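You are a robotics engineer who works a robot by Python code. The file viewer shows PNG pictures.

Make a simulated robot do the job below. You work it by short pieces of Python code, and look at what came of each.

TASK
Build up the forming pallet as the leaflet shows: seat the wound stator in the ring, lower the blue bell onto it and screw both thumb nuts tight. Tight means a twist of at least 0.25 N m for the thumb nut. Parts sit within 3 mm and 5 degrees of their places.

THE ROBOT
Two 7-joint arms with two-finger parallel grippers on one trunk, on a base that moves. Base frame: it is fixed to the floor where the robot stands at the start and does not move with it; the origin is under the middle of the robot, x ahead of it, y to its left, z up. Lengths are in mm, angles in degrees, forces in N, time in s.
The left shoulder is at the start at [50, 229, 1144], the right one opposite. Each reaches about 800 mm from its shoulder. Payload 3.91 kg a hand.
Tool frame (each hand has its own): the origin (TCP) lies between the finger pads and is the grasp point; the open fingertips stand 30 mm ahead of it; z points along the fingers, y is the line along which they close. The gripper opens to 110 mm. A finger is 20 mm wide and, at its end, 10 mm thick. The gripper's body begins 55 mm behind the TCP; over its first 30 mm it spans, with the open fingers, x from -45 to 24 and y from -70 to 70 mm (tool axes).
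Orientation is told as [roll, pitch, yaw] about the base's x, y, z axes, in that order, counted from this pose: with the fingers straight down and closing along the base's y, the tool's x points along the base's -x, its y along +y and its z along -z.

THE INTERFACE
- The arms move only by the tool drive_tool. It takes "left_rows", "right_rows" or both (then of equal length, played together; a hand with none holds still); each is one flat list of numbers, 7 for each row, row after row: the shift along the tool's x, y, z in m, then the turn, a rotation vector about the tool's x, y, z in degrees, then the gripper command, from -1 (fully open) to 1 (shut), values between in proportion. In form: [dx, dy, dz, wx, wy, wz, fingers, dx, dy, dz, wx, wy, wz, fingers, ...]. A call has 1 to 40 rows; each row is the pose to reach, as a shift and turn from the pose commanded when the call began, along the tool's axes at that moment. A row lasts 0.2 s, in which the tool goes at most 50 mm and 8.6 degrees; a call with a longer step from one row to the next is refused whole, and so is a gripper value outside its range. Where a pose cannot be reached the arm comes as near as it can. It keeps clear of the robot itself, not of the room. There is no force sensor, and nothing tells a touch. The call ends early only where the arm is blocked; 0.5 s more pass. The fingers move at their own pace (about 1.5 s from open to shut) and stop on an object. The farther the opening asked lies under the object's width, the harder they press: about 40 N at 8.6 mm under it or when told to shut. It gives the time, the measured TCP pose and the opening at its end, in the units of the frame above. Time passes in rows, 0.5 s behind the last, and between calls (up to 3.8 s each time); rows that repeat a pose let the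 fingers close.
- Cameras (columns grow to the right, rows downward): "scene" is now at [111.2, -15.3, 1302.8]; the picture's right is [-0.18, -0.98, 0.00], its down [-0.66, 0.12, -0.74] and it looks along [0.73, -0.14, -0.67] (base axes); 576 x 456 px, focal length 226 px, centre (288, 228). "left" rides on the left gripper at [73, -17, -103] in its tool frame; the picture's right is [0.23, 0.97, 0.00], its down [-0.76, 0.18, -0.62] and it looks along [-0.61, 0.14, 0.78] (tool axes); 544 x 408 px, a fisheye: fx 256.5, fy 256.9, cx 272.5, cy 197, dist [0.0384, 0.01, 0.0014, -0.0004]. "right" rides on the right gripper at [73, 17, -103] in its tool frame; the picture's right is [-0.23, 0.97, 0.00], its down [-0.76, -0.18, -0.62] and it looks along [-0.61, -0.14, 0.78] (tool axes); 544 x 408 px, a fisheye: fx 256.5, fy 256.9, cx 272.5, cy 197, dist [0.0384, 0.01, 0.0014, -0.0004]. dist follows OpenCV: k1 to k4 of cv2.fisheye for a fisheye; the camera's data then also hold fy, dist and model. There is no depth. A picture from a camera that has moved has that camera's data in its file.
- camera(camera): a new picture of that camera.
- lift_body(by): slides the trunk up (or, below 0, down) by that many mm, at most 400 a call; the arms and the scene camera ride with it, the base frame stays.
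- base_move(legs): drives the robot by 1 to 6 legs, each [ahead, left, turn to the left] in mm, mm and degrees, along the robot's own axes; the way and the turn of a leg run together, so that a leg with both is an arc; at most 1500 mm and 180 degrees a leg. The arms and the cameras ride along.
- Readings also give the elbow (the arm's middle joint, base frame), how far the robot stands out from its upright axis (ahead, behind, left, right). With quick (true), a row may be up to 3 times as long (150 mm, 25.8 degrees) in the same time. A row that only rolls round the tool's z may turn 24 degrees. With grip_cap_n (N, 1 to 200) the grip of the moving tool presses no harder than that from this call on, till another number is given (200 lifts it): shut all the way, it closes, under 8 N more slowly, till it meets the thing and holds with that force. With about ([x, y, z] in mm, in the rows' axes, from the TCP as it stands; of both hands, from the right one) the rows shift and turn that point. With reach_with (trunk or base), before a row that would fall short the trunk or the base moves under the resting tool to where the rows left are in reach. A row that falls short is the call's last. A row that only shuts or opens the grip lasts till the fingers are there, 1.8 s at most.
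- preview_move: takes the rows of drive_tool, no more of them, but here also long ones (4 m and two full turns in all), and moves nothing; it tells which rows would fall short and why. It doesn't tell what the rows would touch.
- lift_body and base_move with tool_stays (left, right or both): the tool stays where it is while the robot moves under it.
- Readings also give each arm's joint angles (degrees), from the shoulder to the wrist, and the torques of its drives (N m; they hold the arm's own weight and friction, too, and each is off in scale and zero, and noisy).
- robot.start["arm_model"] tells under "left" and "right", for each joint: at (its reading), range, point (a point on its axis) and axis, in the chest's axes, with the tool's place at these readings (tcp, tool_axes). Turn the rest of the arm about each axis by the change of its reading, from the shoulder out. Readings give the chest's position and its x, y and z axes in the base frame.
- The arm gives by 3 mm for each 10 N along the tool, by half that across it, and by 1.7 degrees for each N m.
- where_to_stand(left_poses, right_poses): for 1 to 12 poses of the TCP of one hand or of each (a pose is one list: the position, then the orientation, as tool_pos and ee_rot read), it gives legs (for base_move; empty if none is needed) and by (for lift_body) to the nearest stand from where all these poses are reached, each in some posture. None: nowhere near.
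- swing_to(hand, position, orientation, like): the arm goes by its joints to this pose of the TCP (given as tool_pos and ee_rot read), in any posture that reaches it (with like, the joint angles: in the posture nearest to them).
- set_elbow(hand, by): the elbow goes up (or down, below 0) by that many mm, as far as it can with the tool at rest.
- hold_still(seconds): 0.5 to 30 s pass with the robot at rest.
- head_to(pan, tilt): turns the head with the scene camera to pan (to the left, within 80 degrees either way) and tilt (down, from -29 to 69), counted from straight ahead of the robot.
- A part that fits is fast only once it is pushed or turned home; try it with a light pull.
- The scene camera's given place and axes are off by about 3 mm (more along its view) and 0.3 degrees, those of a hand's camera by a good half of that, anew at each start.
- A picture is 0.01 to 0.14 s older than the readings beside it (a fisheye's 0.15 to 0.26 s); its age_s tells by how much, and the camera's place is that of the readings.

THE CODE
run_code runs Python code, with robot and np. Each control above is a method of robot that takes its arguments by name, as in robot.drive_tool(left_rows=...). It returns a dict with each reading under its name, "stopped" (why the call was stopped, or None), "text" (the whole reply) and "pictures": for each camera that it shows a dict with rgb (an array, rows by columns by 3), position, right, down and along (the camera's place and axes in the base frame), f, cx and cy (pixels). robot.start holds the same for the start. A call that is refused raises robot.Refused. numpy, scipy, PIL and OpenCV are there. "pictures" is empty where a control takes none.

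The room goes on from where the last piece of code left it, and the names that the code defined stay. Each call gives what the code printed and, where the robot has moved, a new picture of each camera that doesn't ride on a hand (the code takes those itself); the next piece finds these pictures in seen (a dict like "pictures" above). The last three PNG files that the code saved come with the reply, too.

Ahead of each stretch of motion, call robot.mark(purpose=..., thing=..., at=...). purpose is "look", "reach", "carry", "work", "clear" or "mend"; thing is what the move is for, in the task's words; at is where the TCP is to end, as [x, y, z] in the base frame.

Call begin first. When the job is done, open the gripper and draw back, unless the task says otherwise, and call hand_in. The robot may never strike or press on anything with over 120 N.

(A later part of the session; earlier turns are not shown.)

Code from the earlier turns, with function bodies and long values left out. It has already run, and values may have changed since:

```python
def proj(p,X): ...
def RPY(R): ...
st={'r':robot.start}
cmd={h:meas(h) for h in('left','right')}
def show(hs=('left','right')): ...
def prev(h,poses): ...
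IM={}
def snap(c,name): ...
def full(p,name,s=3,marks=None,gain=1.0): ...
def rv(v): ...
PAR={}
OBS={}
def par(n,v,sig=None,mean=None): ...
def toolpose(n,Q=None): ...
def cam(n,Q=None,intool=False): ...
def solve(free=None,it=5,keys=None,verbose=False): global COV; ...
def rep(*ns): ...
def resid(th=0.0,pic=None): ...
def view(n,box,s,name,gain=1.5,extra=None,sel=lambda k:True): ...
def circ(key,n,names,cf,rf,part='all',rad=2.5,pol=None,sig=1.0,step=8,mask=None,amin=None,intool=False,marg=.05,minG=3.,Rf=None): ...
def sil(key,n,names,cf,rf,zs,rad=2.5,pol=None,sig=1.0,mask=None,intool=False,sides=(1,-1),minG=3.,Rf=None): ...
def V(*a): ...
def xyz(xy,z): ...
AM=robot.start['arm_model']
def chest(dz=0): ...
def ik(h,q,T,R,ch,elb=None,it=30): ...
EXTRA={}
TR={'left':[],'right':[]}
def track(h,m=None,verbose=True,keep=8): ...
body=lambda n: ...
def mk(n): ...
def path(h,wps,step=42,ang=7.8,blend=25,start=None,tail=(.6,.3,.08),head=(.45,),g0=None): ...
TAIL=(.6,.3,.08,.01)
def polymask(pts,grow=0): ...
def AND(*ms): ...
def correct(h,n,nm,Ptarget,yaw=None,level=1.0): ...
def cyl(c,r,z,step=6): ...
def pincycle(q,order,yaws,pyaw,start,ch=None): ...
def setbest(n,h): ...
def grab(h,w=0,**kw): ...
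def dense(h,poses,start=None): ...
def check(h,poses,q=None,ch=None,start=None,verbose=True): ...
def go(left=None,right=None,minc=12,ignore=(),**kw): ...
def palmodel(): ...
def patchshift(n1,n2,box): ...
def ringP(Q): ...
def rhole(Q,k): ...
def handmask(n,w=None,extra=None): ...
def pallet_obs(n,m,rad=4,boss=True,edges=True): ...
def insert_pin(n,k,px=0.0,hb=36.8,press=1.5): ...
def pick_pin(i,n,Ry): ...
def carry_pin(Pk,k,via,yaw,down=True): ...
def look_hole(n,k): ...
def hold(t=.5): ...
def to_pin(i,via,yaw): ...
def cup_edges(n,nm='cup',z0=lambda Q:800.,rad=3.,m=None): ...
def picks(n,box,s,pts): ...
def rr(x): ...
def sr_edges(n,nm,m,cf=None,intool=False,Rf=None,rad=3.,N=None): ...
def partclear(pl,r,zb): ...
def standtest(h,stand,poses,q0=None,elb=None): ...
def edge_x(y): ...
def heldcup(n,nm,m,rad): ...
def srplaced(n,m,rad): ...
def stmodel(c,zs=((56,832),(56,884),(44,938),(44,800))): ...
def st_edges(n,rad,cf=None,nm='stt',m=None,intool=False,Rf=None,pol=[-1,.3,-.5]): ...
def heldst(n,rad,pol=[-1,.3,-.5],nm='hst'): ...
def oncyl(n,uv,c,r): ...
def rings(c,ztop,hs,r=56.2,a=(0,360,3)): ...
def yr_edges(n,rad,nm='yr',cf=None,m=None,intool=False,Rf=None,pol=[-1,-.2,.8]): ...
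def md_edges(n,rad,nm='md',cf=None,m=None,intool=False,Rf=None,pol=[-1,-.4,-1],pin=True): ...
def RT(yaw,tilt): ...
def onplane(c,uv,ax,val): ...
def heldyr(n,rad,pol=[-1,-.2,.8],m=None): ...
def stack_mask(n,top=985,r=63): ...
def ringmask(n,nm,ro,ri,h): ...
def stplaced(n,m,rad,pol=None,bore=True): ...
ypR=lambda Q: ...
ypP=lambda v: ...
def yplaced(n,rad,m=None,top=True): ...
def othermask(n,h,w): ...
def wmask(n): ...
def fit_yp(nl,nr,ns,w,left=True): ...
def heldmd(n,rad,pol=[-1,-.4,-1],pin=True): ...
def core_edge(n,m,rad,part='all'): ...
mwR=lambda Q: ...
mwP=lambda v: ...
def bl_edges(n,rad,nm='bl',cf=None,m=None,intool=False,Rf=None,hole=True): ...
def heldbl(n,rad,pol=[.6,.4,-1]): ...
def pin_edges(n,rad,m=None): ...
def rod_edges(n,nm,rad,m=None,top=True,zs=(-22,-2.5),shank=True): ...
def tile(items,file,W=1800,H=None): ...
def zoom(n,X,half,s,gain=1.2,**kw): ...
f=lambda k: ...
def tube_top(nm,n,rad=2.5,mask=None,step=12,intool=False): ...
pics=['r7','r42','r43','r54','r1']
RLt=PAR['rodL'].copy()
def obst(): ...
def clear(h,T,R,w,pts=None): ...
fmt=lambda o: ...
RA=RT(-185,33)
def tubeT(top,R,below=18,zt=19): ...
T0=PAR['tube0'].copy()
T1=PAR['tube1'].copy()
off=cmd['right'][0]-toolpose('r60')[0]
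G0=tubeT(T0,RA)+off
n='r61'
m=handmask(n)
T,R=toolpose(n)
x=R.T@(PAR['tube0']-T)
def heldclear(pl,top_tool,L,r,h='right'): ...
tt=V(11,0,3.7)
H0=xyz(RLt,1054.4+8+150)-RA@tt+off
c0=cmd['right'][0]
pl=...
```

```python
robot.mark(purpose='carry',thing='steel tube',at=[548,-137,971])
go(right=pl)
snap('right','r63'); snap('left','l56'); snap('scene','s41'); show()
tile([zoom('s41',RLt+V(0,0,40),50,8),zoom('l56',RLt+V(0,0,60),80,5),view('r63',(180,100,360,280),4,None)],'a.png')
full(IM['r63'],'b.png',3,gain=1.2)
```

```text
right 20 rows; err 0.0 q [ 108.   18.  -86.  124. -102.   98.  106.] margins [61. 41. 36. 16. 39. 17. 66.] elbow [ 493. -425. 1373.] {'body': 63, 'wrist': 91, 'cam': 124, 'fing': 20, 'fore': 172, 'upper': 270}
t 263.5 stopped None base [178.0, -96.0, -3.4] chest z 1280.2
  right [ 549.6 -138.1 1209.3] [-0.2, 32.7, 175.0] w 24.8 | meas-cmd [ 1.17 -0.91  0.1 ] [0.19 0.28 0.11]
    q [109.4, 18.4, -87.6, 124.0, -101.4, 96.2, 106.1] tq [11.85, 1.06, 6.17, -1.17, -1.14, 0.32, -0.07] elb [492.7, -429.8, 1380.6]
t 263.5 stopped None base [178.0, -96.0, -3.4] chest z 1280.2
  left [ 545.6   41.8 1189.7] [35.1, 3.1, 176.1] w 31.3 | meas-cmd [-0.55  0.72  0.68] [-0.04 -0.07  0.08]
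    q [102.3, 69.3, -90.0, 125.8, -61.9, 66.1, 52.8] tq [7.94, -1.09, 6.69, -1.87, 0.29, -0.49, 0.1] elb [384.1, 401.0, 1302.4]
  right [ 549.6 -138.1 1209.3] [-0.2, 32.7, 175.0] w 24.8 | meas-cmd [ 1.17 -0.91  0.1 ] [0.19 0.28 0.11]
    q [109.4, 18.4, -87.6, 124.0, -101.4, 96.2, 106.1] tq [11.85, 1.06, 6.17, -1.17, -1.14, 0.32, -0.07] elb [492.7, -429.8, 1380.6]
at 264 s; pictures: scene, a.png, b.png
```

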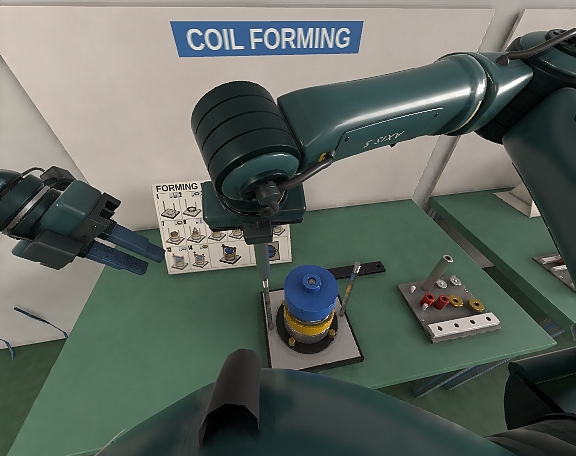

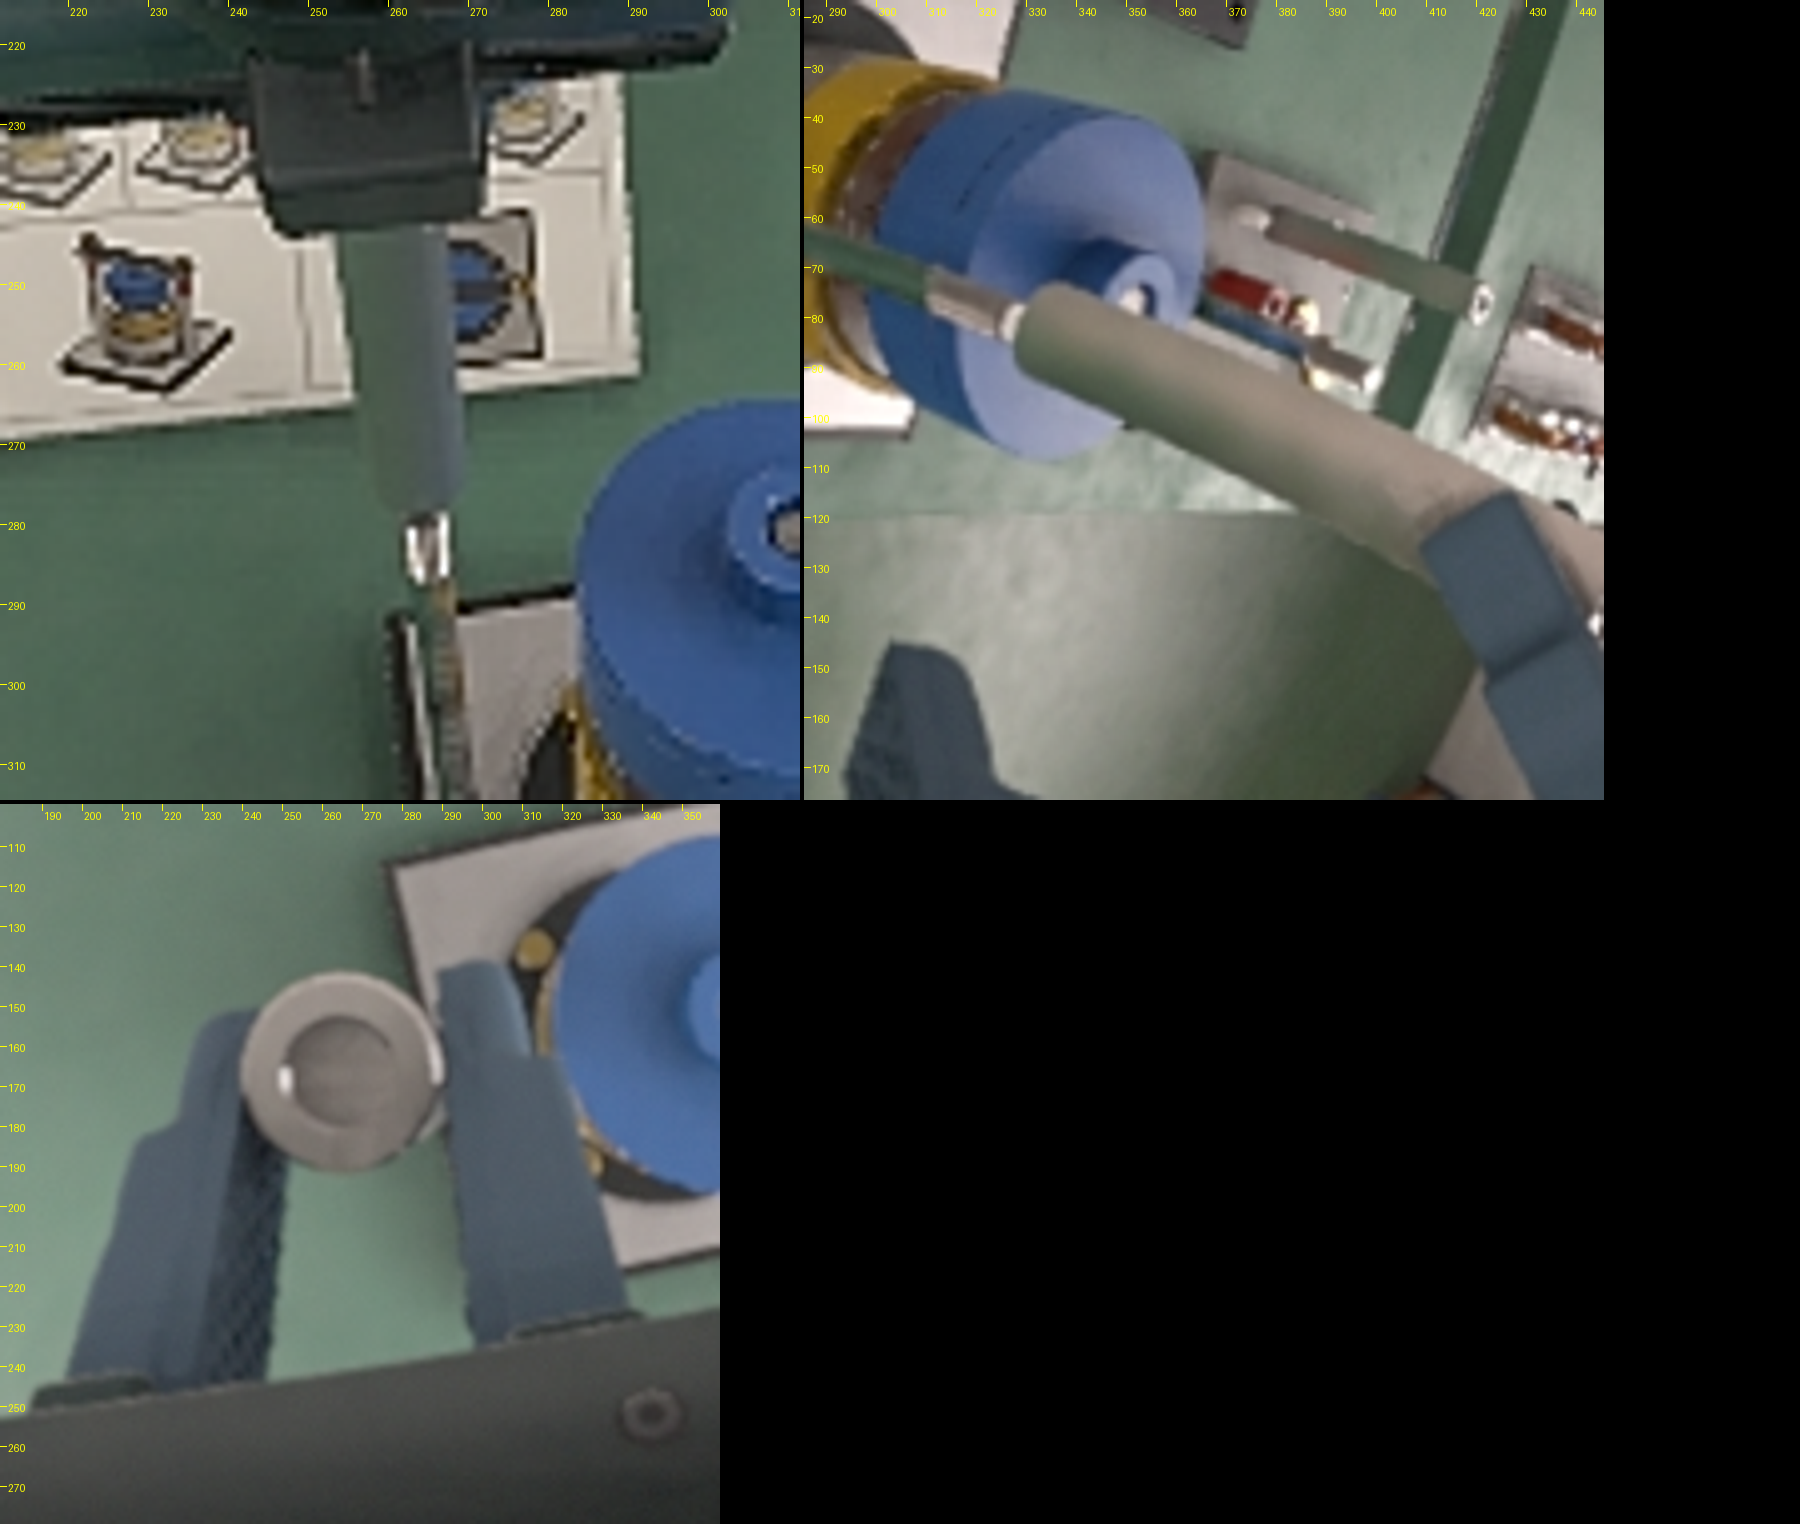

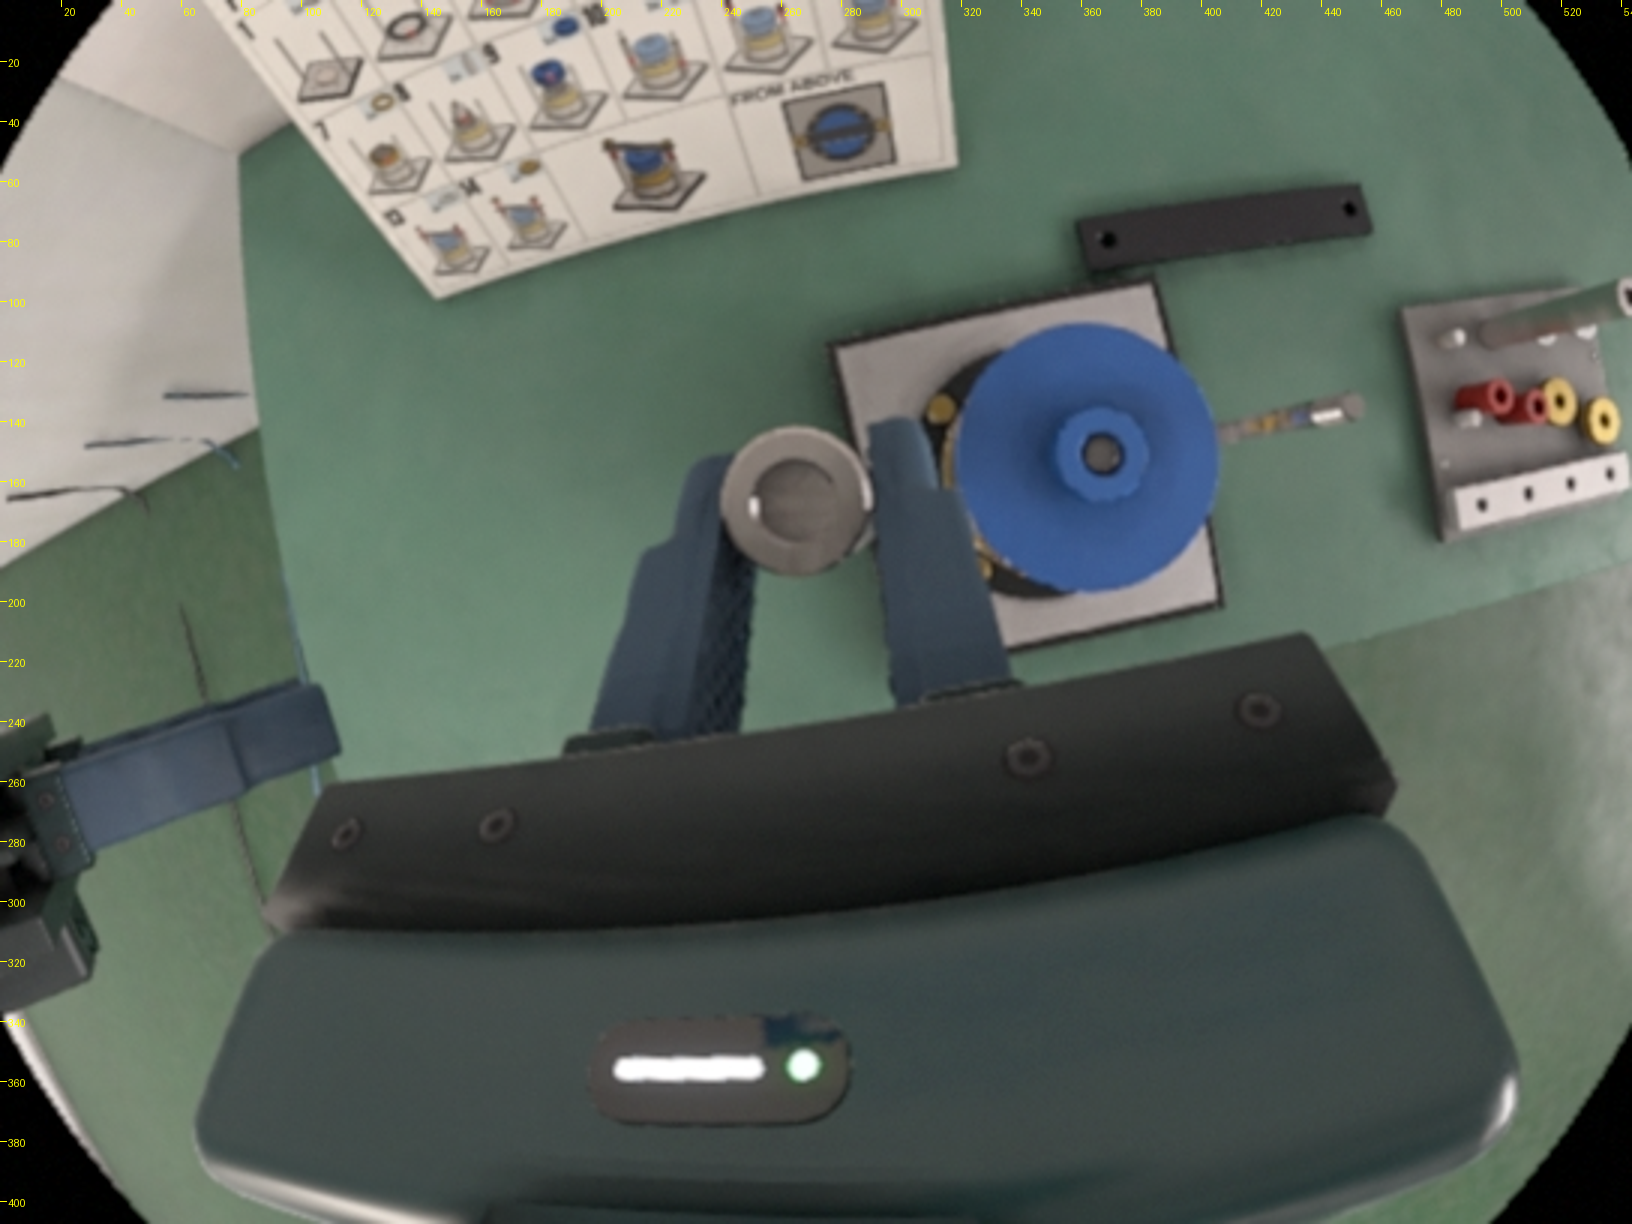

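```python
def WR(nm): return lambda Q:rv([Q[nm][3],Q[nm][4],0])
def world_tube(nm,n,rad,zs,r=12.5,mask=None,bottom=True,sides=(1,-1),pol=None,minG=5):
    sil((nm,'s'),n,[nm,nm+'r'+n],lambda Q:Q[nm][:3],lambda Q:Q[nm+'r'+n][0],zs,rad,mask=mask,Rf=WR(nm),minG=minG,sides=sides,pol=pol)
    if bottom: circ((nm,'b'),n,[nm,nm+'r'+n],lambda Q:Q[nm][:3]+V(0,0,.3),lambda Q:Q[nm+'r'+n][0]-.2,'toward',rad,step=10,mask=mask,Rf=WR(nm),minG=minG,marg=.1)
par('tw',[*xyz(RLt,1062.4),0,0],[5,5,3,2,2])
for n in('l56','s41'): par('twr'+n,[12.5],[.4])
for rad in(3,2,2):
    world_tube('tw','l56',rad,np.arange(2,110,4)); rod_edges('l56','rodL',rad,top=False,zs=(-23,-3))
    world_tube('tw','s41',rad,np.arange(4,90,4),bottom=False); rod_edges('s41','rodL',min(rad,2),top=False,zs=(-23,-8))
    pallet_obs('l56',AND(stack_mask('l56',996,62),body('l56')),rad,boss=False)
    pallet_obs('s41',stack_mask('s41',996,62),rad,boss=False)
    m=AND(handmask('r63'),stack_mask('r63',996,62),polymask(proj(cam('r63'),cyl(PAR['tw'],14,1212)),3)); pallet_obs('r63',m,rad,boss=False); rod_edges('r63','rodR',rad)
    circ(('tw','t'),'r63',['tw'],lambda Q:Q['tw'][:3]+WR('tw')(Q)@V(0,0,150),lambda Q:12.5,'all',rad,step=8,minG=6,Rf=WR('tw'),mask=handmask('r63'))
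    solve(['tw','twrl56','twrs41','n_l56','n_s41','n_r63'])
rep('tw','twrl56','twrs41','n_l56','n_s41','n_r63'); 
for n in('l56','s41','r63'): resid(0,n)
print('bottom - rod',PAR['tw'][:3]-PAR['rodL'])
tile([zoom('s41',RLt+V(0,0,20),35,12),zoom('l56',RLt+V(0,0,40),55,8)],'a.png')
```

```text
tw [ 559.54 -138.35 1064.48    0.19    0.25] +- [0.4  0.63 0.72 0.33 0.21]
twrl56 [12.42] +- [0.16]
twrs41 [12.45] +- [0.25]
n_l56 [ 0.32 -0.26  0.07 -0.06  0.06 -0.  ] +- [0.29 0.35 0.37 0.05 0.05 0.07]
n_s41 [-0.07  0.12  0.01 -0.01  0.03 -0.  ] +- [0.46 0.44 0.48 0.05 0.05 0.08]
n_r63 [-0.63 -0.23  0.03 -0.07  0.13 -0.04] +- [0.29 0.33 0.36 0.06 0.05 0.07]
((('tw', 's'), 1), 'l56') rms 0.33 med -0.01 n 26
((('tw', 's'), -1), 'l56') rms 0.45 med 0.09 n 24
(('tw', 'b'), 'l56') rms 0.25 med 0.05 n 16
((('rodL', 'th'), 1), 'l56') rms 0.77 med -0.73 n 14
((('rodL', 'th'), -1), 'l56') rms 0.66 med 0.47 n 14
(('bringP', 'ot'), 'l56') rms 0.17 med 0.07 n 17
(('bringP', 'ob'), 'l56') rms 0.35 med 0.36 n 30
(('pal', 'e', 0), 'l56') rms 0.19 med -0.16 n 19
(('pal', 'e', 1), 'l56') rms 0.24 med -0.19 n 33
(('pal', 'e', 2), 'l56') rms 0.22 med 0.06 n 34
(('pal', 'e', 3), 'l56') rms 0.21 med 0.21 n 4
((('tw', 's'), 1), 's41') rms 0.24 med 0.01 n 21
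((('tw', 's'), -1), 's41') rms 0.15 med 0.01 n 16
((('rodL', 'th'), 1), 's41') rms 0.19 med -0.16 n 10
((('rodL', 'th'), -1), 's41') rms 0.50 med 0.51 n 10
(('bringP', 'ot'), 's41') rms 0.17 med -0.04 n 16
(('bringP', 'ob'), 's41') rms 0.29 med 0.20 n 29
(('pal', 'e', 0), 's41') rms 0.10 med 0.01 n 7
(('pal', 'e', 1), 's41') rms 0.25 med -0.05 n 34
(('pal', 'e', 2), 's41') rms 0.39 med -0.06 n 29
(('pal', 'e', 3), 's41') rms 0.48 med 0.07 n 24
(('bringP', 'ot'), 'r63') rms 0.41 med 0.09 n 10
(('pal', 'e', 0), 'r63') rms 0.19 med -0.18 n 35
(('pal', 'e', 1), 'r63') rms 0.53 med -0.53 n 6
(('pal', 'e', 2), 'r63') rms 0.10 med 0.01 n 22
(('pal', 'e', 3), 'r63') rms 0.26 med 0.14 n 9
((('rodR', 'th'), 1), 'r63') rms 1.60 med 1.72 n 13
((('rodR', 'th'), -1), 'r63') rms 1.35 med 1.33 n 3
(('rodR', 't'), 'r63') rms 0.22 med 0.10 n 8
(('tw', 't'), 'r63') rms 0.27 med 0.06 n 17
bottom - rod [ 0.56 -0.09 10.09]
at 264 s; pictures: a.png
```

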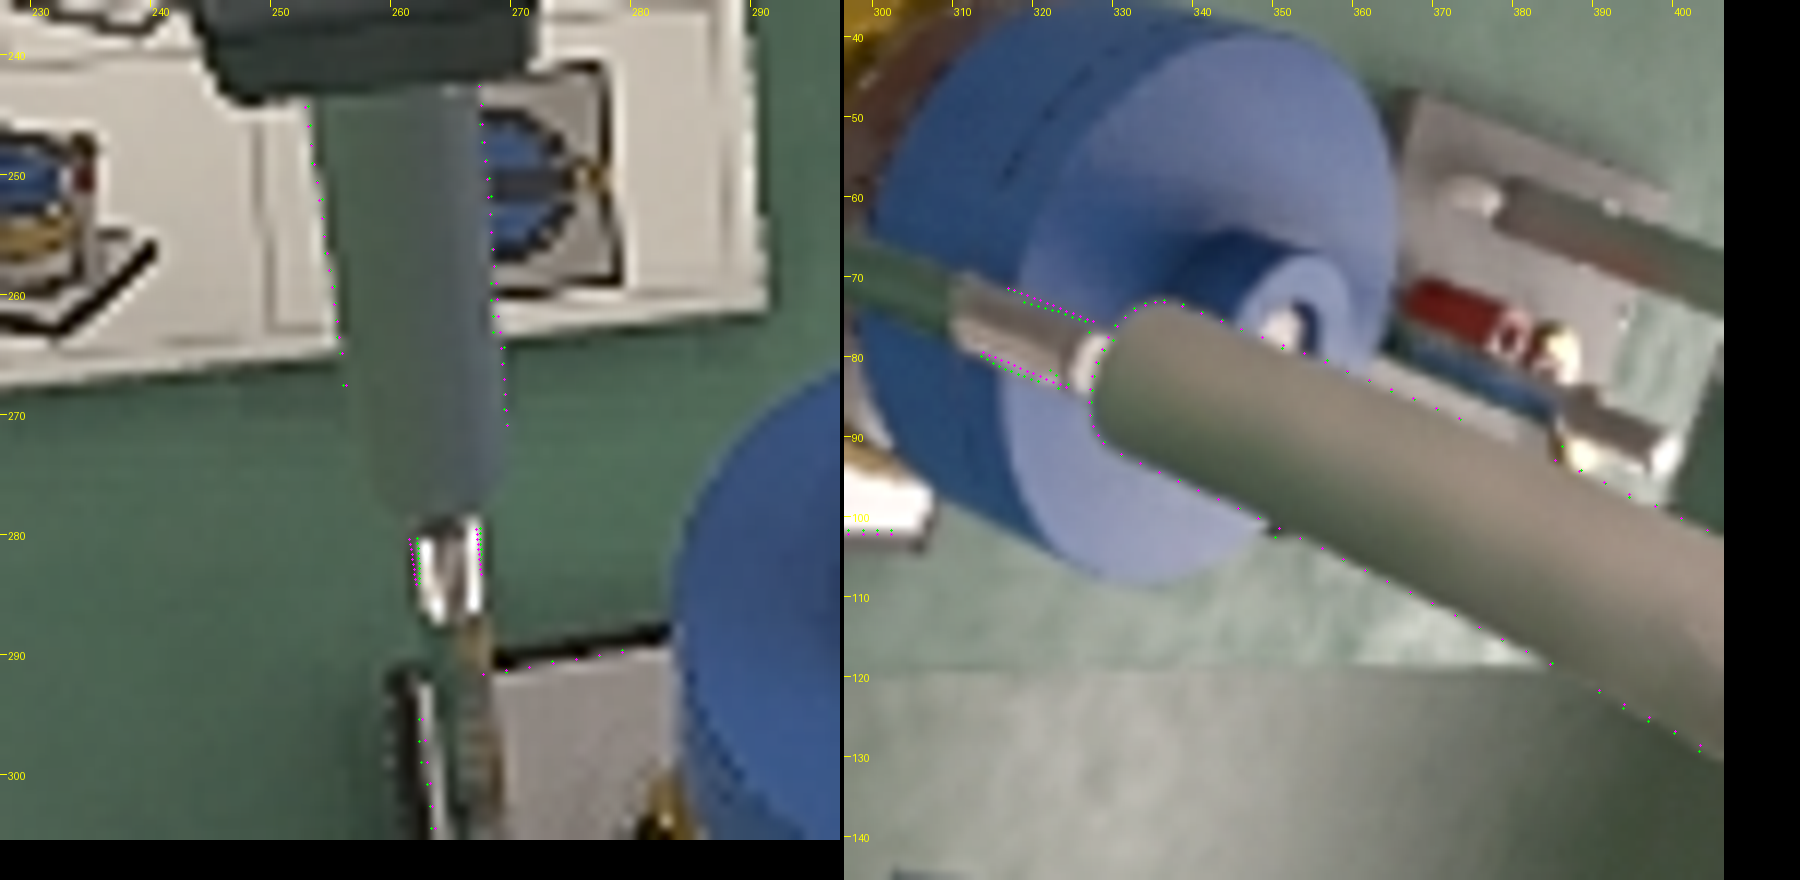

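```python
par('rL2',PAR['rodL'],[2,2,.3])
for n in('l56','s41'):
    for s in(1,-1): OBS.pop(((('rodL','th'),s),n),None)
for n in('l55','s40'): 
    pallet_obs(n,AND(stack_mask(n,996,62),body(n)) if n[0]=='l' else stack_mask(n,996,62),3,boss=False)
for it in range(3):
    rod_edges('l56','rL2',2,top=False,zs=(-26,-3)); rod_edges('l55','rL2',2,zs=(-26,-3)); rod_edges('s40','rL2',1.5,zs=(-23,-2)); rod_edges('s41','rL2',1.5,top=False,zs=(-23,-8))
    solve(['tw','twrl56','twrs41','n_l56','n_s41','n_r63','rL2','n_l55','n_s40'])
rep('tw','rL2','rodL'); print(PAR['tw'][:3]-PAR['rL2'])
tile([zoom(n,RLt-V(0,0,8),16 if n[0]=='l' else 12,26 if n[0]=='l' else 36,gain=1) for n in('l55','l56','s40','s41')],'a.png')
```

```text
tw [ 559.23 -138.54 1064.33    0.12    0.35] +- [0.4  0.64 0.72 0.33 0.21]
rL2 [ 557.82 -138.86 1054.41] +- [0.25 0.34 0.27]
rodL [ 558.98 -138.26 1054.38] +- None
[1.4  0.32 9.93]
at 264 s; pictures: a.png
```

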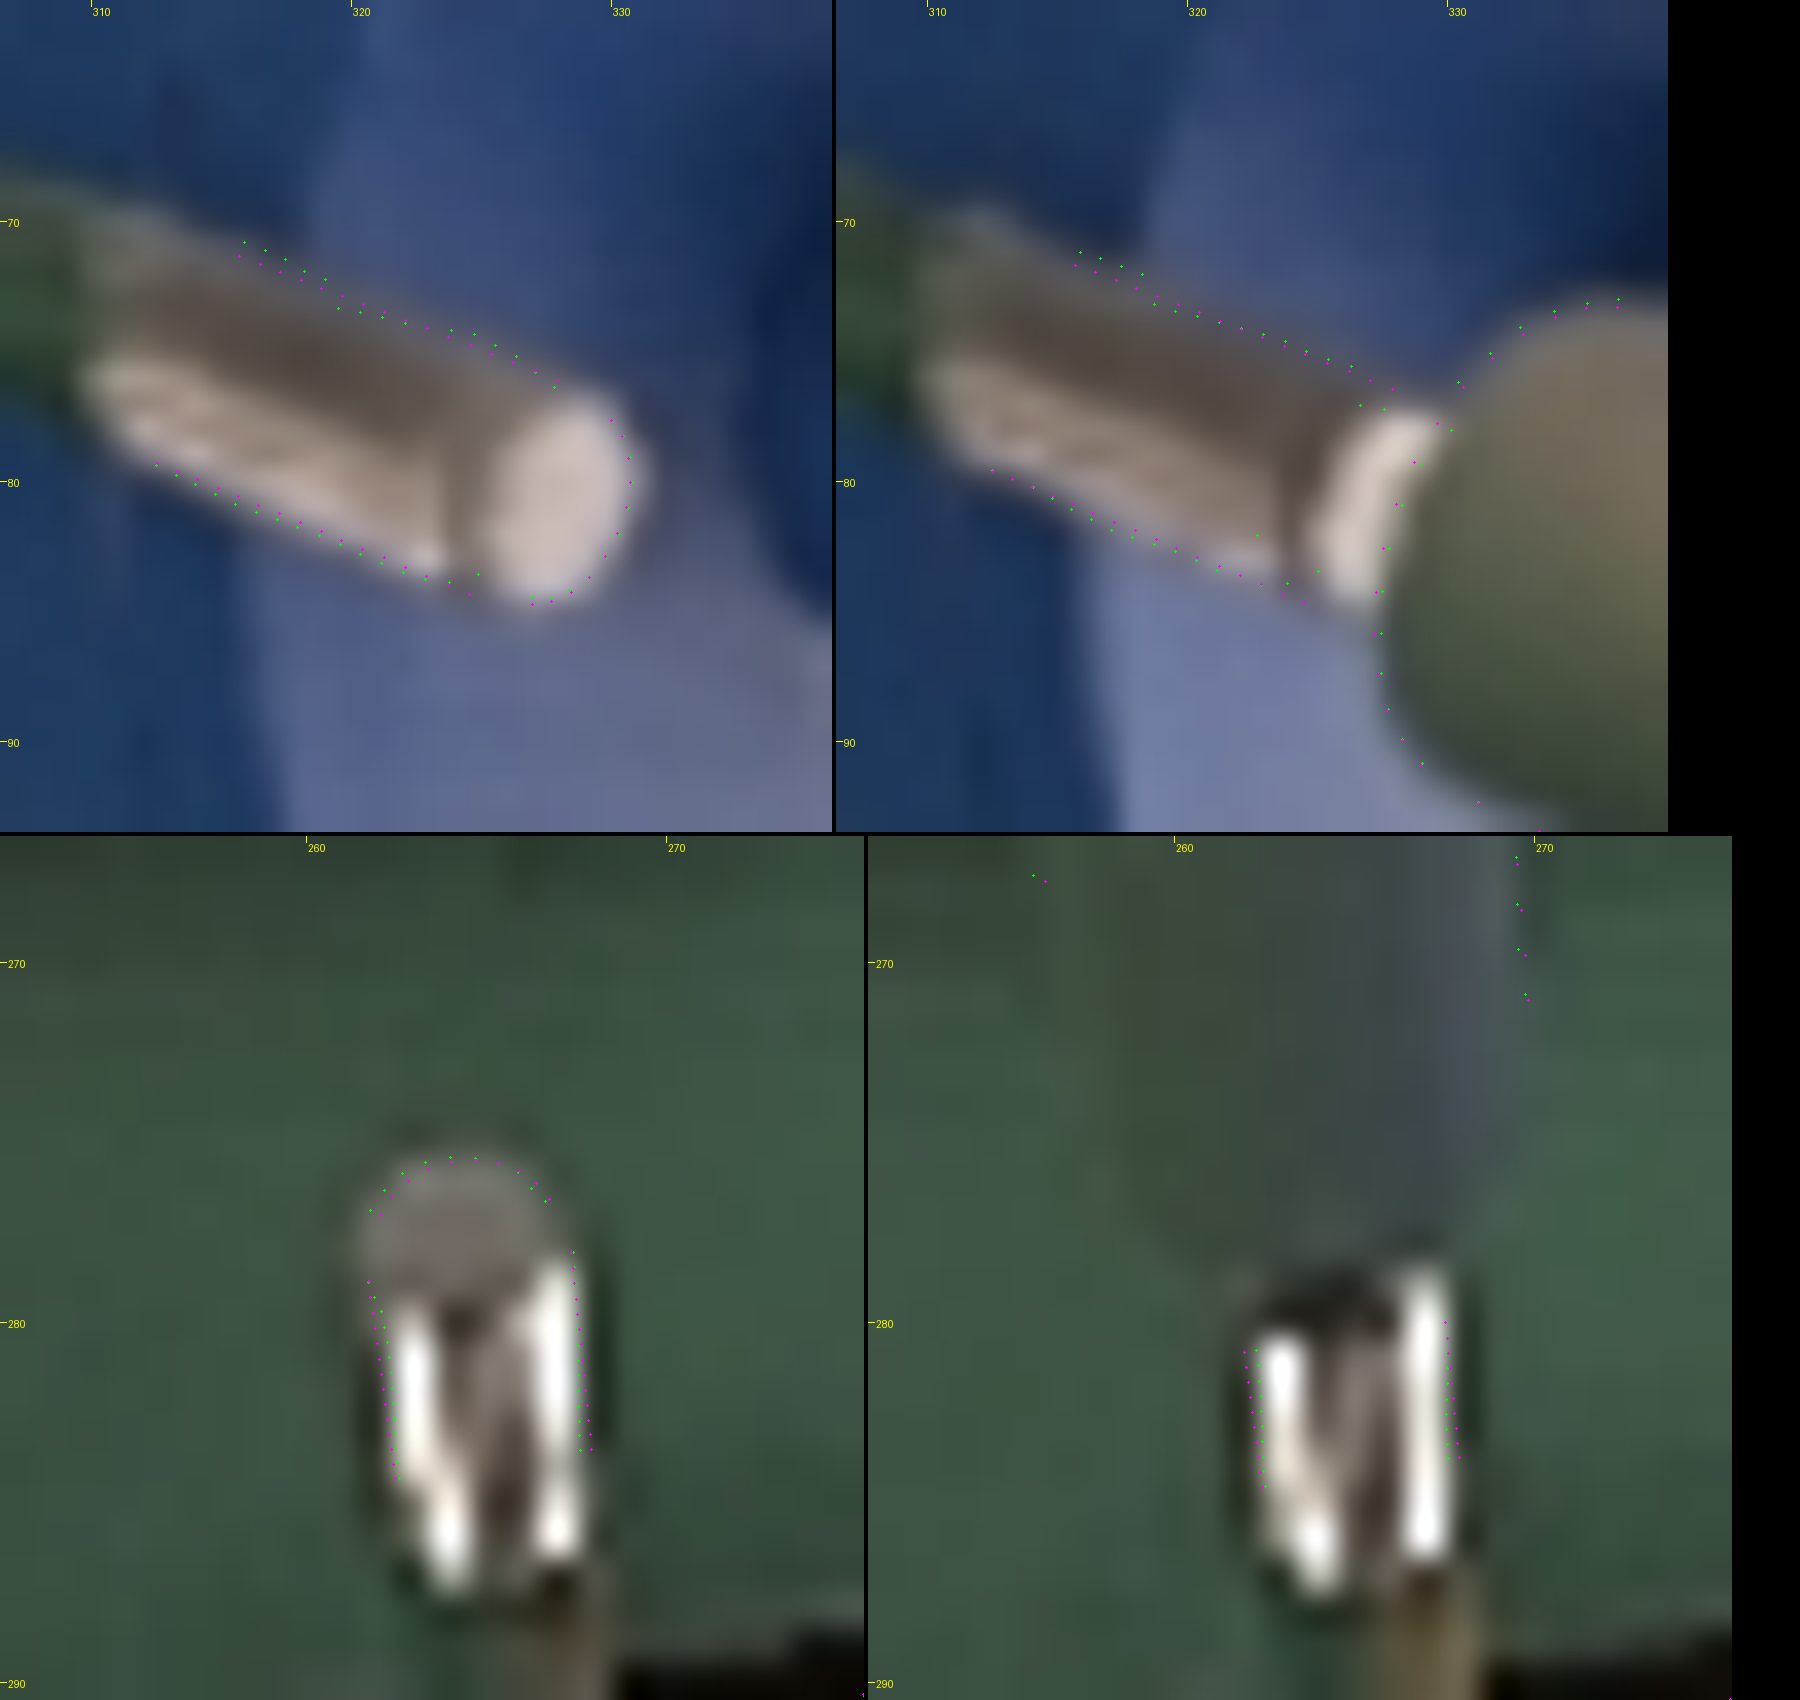

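```python
G=rv([-.15,-.3,0]); B=PAR['tw'][:3].copy(); T=toolpose('r63')[0]
Bt=B+V(-1.15,-.15,0)
Tn=cmd['right'][0]+(G@(T-B)+Bt-T); Rn=G@cmd['right'][1]
pl=[(Tn-V(0,0,z),Rn,12) for z in(3,6,9,12,15,18,20)]
go(right=pl)
snap('left','l57'); snap('right','r64'); snap('scene','s42')
tile([zoom('s42',RLt+V(0,0,20),35,12),zoom('l57',RLt+V(0,0,40),55,8)],'a.png')
```

```text
right 7 rows; err 0.0 q [ 108.   18.  -90.  126. -105.   96.  109.] margins [61. 41. 57. 18. 59. 19. 63.] elbow [ 495. -423. 1371.] {'body': 174, 'wrist': 201, 'cam': 250, 'fing': 104, 'fore': 282, 'upper': 269}
t 265.2 stopped None base [178.0, -96.0, -3.4] chest z 1280.2
  right [ 546.3 -138.1 1188.3] [-0.2, 33.0, 175.0] w 24.8 | meas-cmd [-0.22 -1.14 -0.85] [0.32 0.29 0.11]
    q [107.4, 18.0, -90.0, 125.7, -104.8, 95.4, 108.4] tq [12.23, 0.91, 6.42, -1.28, -1.03, 0.4, -0.09] elb [493.7, -425.4, 1370.6]
at 265 s; pictures: scene, a.png
```

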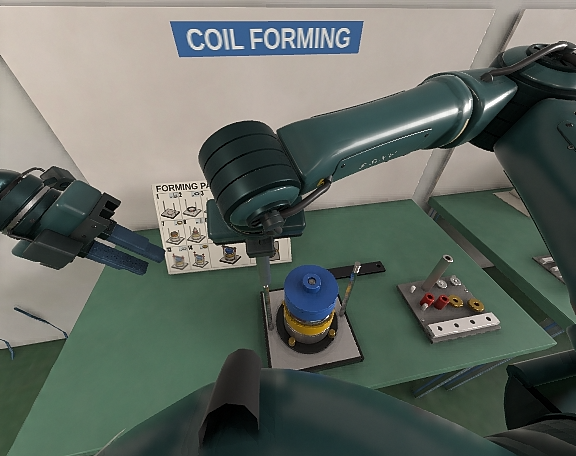

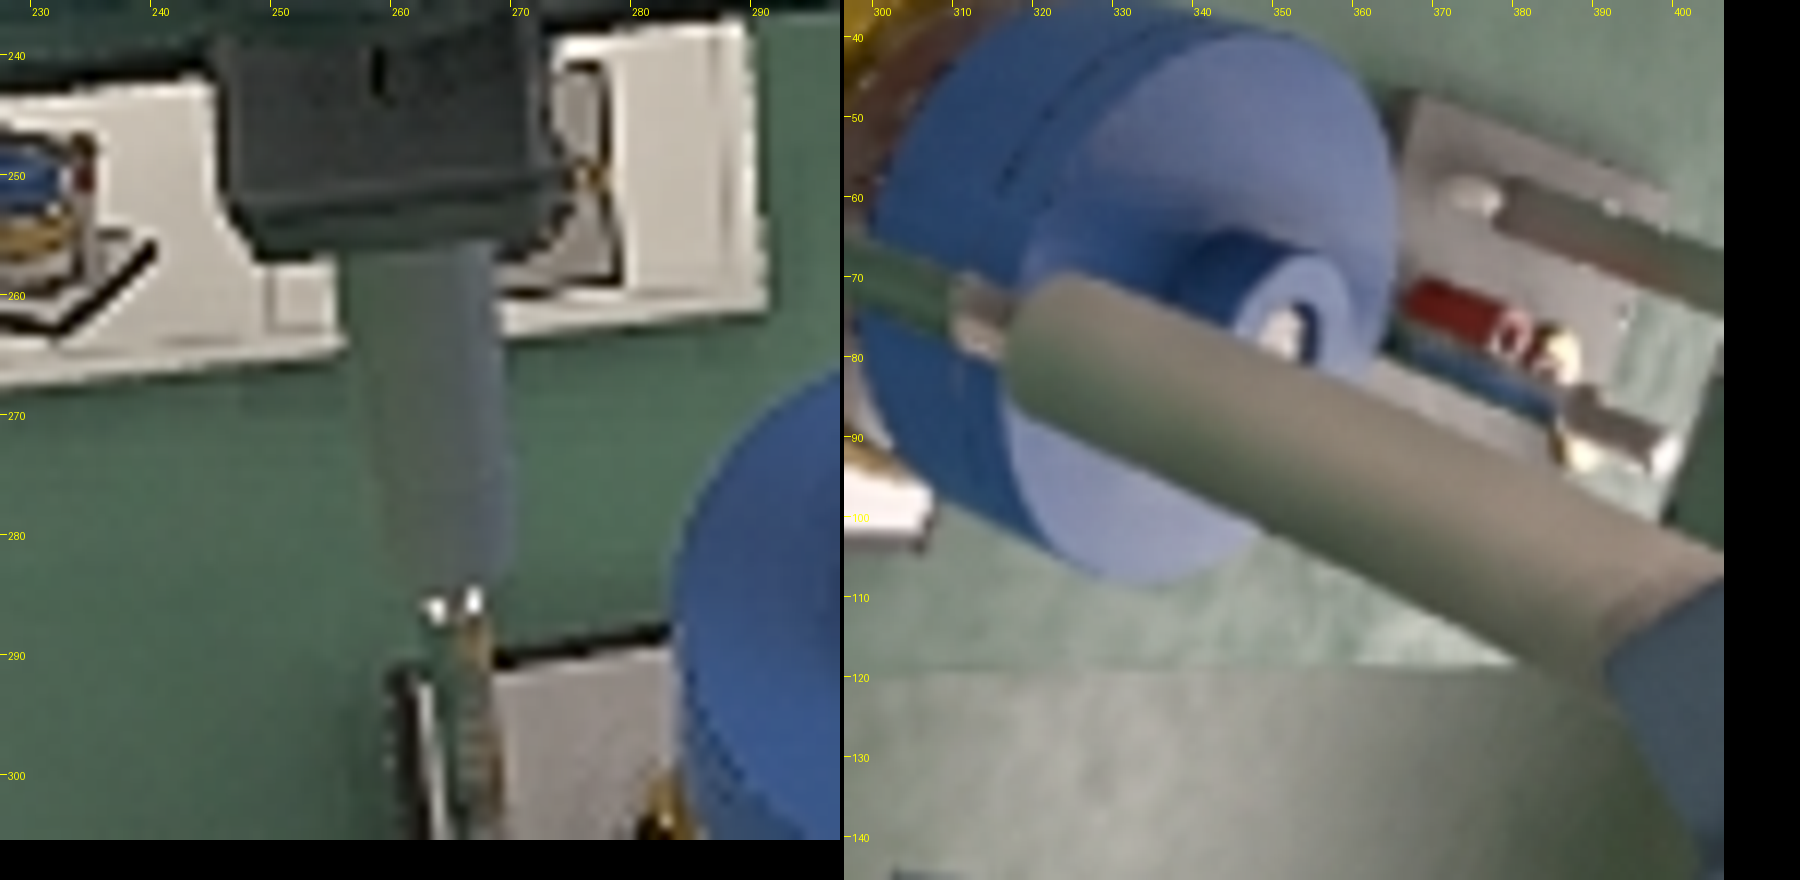

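```python
c0,Rn=cmd['right']
pl=path('right',[(c0-V(0,0,205),Rn,12,22)])
go(right=pl,minc=5)
snap('left','l58'); snap('right','r65'); snap('scene','s43')
tile([zoom('s43',xyz(RLt,930),70,6),zoom('l58',xyz(RLt,950),80,5),view('r65',(130,60,400,280),3,None)],'a.png')
```

```text
right 12 rows; err 0.0 q [  87.   13. -116.  121. -137.   85.  121.] margins [63. 36. 31. 17. 27. 20. 51.] elbow [ 515. -398. 1253.] {'body': 15, 'wrist': 34, 'cam': 46, 'fing': 0, 'fore': 111, 'upper': 155}
Traceback (most recent call last):
  File "code167", line 3, in <module>
    go(right=pl,minc=5)
    ~~^^^^^^^^^^^^^^^^^
  File "code44", line 22, in go
    if bad or em>2: raise RuntimeError('path not clear: %s err %.1f'%(bad,em))
                    ^^^^^^^^^^^^^^^^^^^^^^^^^^^^^^^^^^^^^^^^^^^^^^^^^^^^^^^^^^
RuntimeError: path not clear: {'fing': 0} err 0.0
at 265 s; pictures: none, as the robot has not moved
```

```python
HELD={'left':0,'right':25}
def check(h,poses,q=None,ch=None,start=None,verbose=True):
    ch=ch or chest(); q=st['r'][h+'_joint angles'] if q is None else q; worst={}; em=0; lim=np.array(AM[h]['range']); lm=np.ones(7)*999
    for T,R,w in dense(h,poses,start):
        q,e,pts=ik(h,q,T,R,ch); em=max(em,e); lm=np.minimum(lm,np.minimum(q-lim[:,0],lim[:,1]-q))
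        for k,v in clear(h,T,R,max(w,HELD[h]),pts).items(): worst[k]=min(worst.get(k,999),v)
    if verbose: print(h,len(poses),'rows; err %.1f'%em,'q',np.round(q),'margins',np.round(lm),'elbow',np.round(pts[3]),worst)
    return q,worst,em
go(right=pl,minc=5)
snap('left','l58'); snap('right','r65'); snap('scene','s43')
tile([zoom('s43',xyz(RLt,930),70,6),zoom('l58',xyz(RLt,950),80,5),view('r65',(130,60,400,280),3,None)],'a.png')
```

```text
right 12 rows; err 0.0 q [  87.   13. -116.  121. -137.   85.  121.] margins [63. 36. 31. 17. 27. 20. 51.] elbow [ 515. -398. 1253.] {'body': 15, 'wrist': 34, 'cam': 46, 'fing': 6, 'fore': 111, 'upper': 155}
t 267.9 stopped None base [178.0, -96.0, -3.4] chest z 1276.6
  right [ 546.5 -137.2  984.9] [-0.1, 33.1, 174.9] w 24.8 | meas-cmd [-0.02 -0.24  0.75] [ 0.22  0.19 -0.05]
    q [87.0, 12.7, -115.1, 121.2, -136.9, 85.2, 120.5] tq [12.34, -1.15, 5.73, 2.1, -0.78, 0.52, -0.02] elb [513.3, -397.9, 1255.0]
at 268 s; pictures: scene, a.png
```

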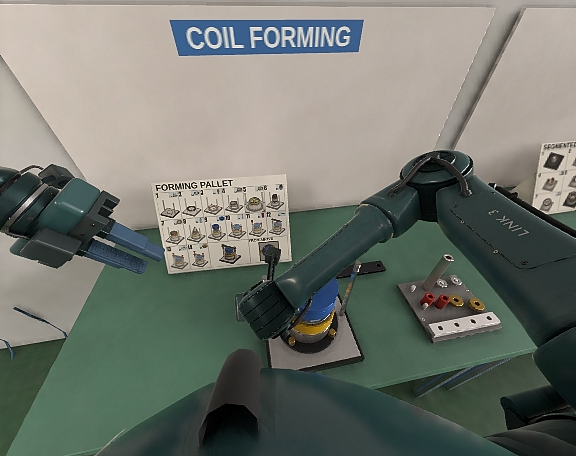

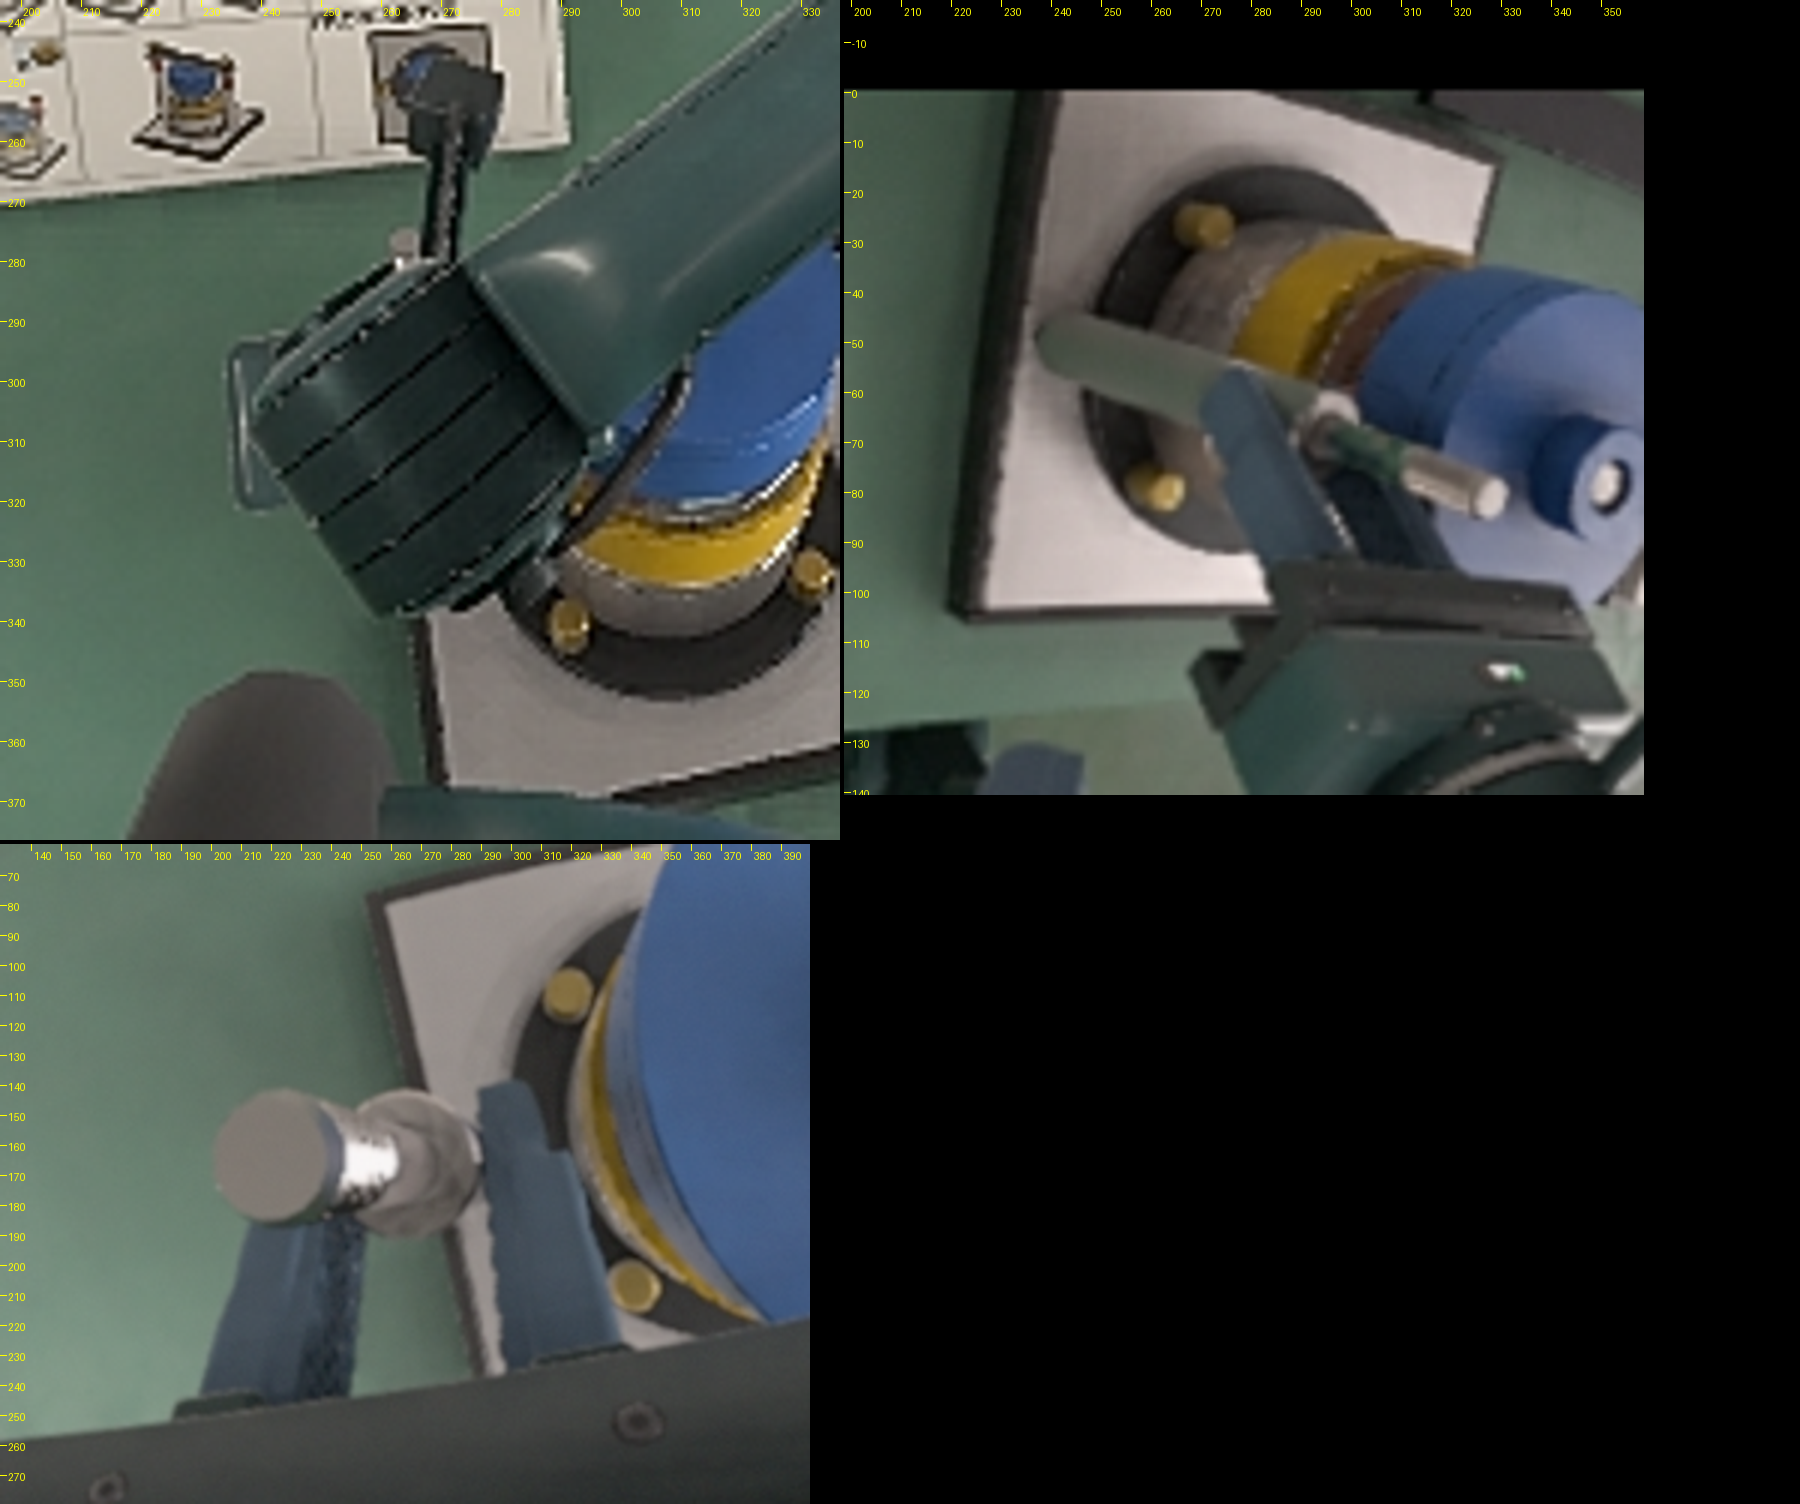

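```python
c0,Rn=cmd['right']
go(right=[(c0-V(0,0,z),Rn,12) for z in(6,11,14,15.6)],minc=5)
snap('left','l59'); snap('right','r66')
print(patchshift('r65','r66',(255,140,292,192)))
RB=RT(-125,33); G1=tubeT(T1,RB); PG1=G1-RB@V(0,0,45); c0=cmd['right'][0]
EXTRA['tubeL']=(RLt[0],RLt[1],830,961,12.5)
a=c0+V(0,0,1)
plB=path('right',[(a-Rn@V(0,0,50),Rn,36,28),(V(520,-150,1095),RT(-178,28),40),(V(545,-300,1114),RT(-150,22),40),(V(550,-430,1105),RT(-130,28),40),(PG1+V(0,20,30),RB,40),(PG1,RB,40)],start=(a,Rn),g0=35,tail=TAIL)
check('right',plB,start=(a,Rn)); print([min(clear('right',T,R,w).values()) for T,R,w in plB])
tile([zoom('l59',xyz(RLt,900),60,8),view('r66',(130,60,400,280),3,None)],'a.png')
```

```text
right 4 rows; err 0.0 q [  85.   12. -117.  120. -139.   85.  121.] margins [84. 35. 30. 23. 25. 30. 51.] elbow [ 516. -396. 1242.] {'body': 12, 'wrist': 29, 'cam': 31, 'fing': 6, 'fore': 102, 'upper': 144}
t 269.0 stopped None base [178.0, -96.0, -3.4] chest z 1276.7
  right [ 546.2 -136.7  970.8] [-0.1, 33.1, 175.0] w 24.8 | meas-cmd [-0.32  0.26  2.25] [0.22 0.19 0.05]
    q [85.3, 12.4, -116.4, 119.8, -138.8, 84.4, 120.7] tq [11.54, -1.24, 5.26, 2.19, -0.84, 0.55, 0.0] elb [514.6, -399.3, 1243.3]
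[-0.06 -0.11]
right 21 rows; err 0.0 q [  93.   87. -117.   73.  -46.   62.  -90.] margins [66. 35. 30.  6. 26. 25. 49.] elbow [ 232. -640. 1269.] {'body': 19, 'wrist': 34, 'cam': 38, 'fing': 5, 'fore': 108, 'upper': 146}
[5, 13, 16, 14, 25, 46, 60, 35, 29, 28, 44, 74, 107, 121, 86, 56, 37, 28, 25, 24, 24]
at 269 s; pictures: scene, a.png
```

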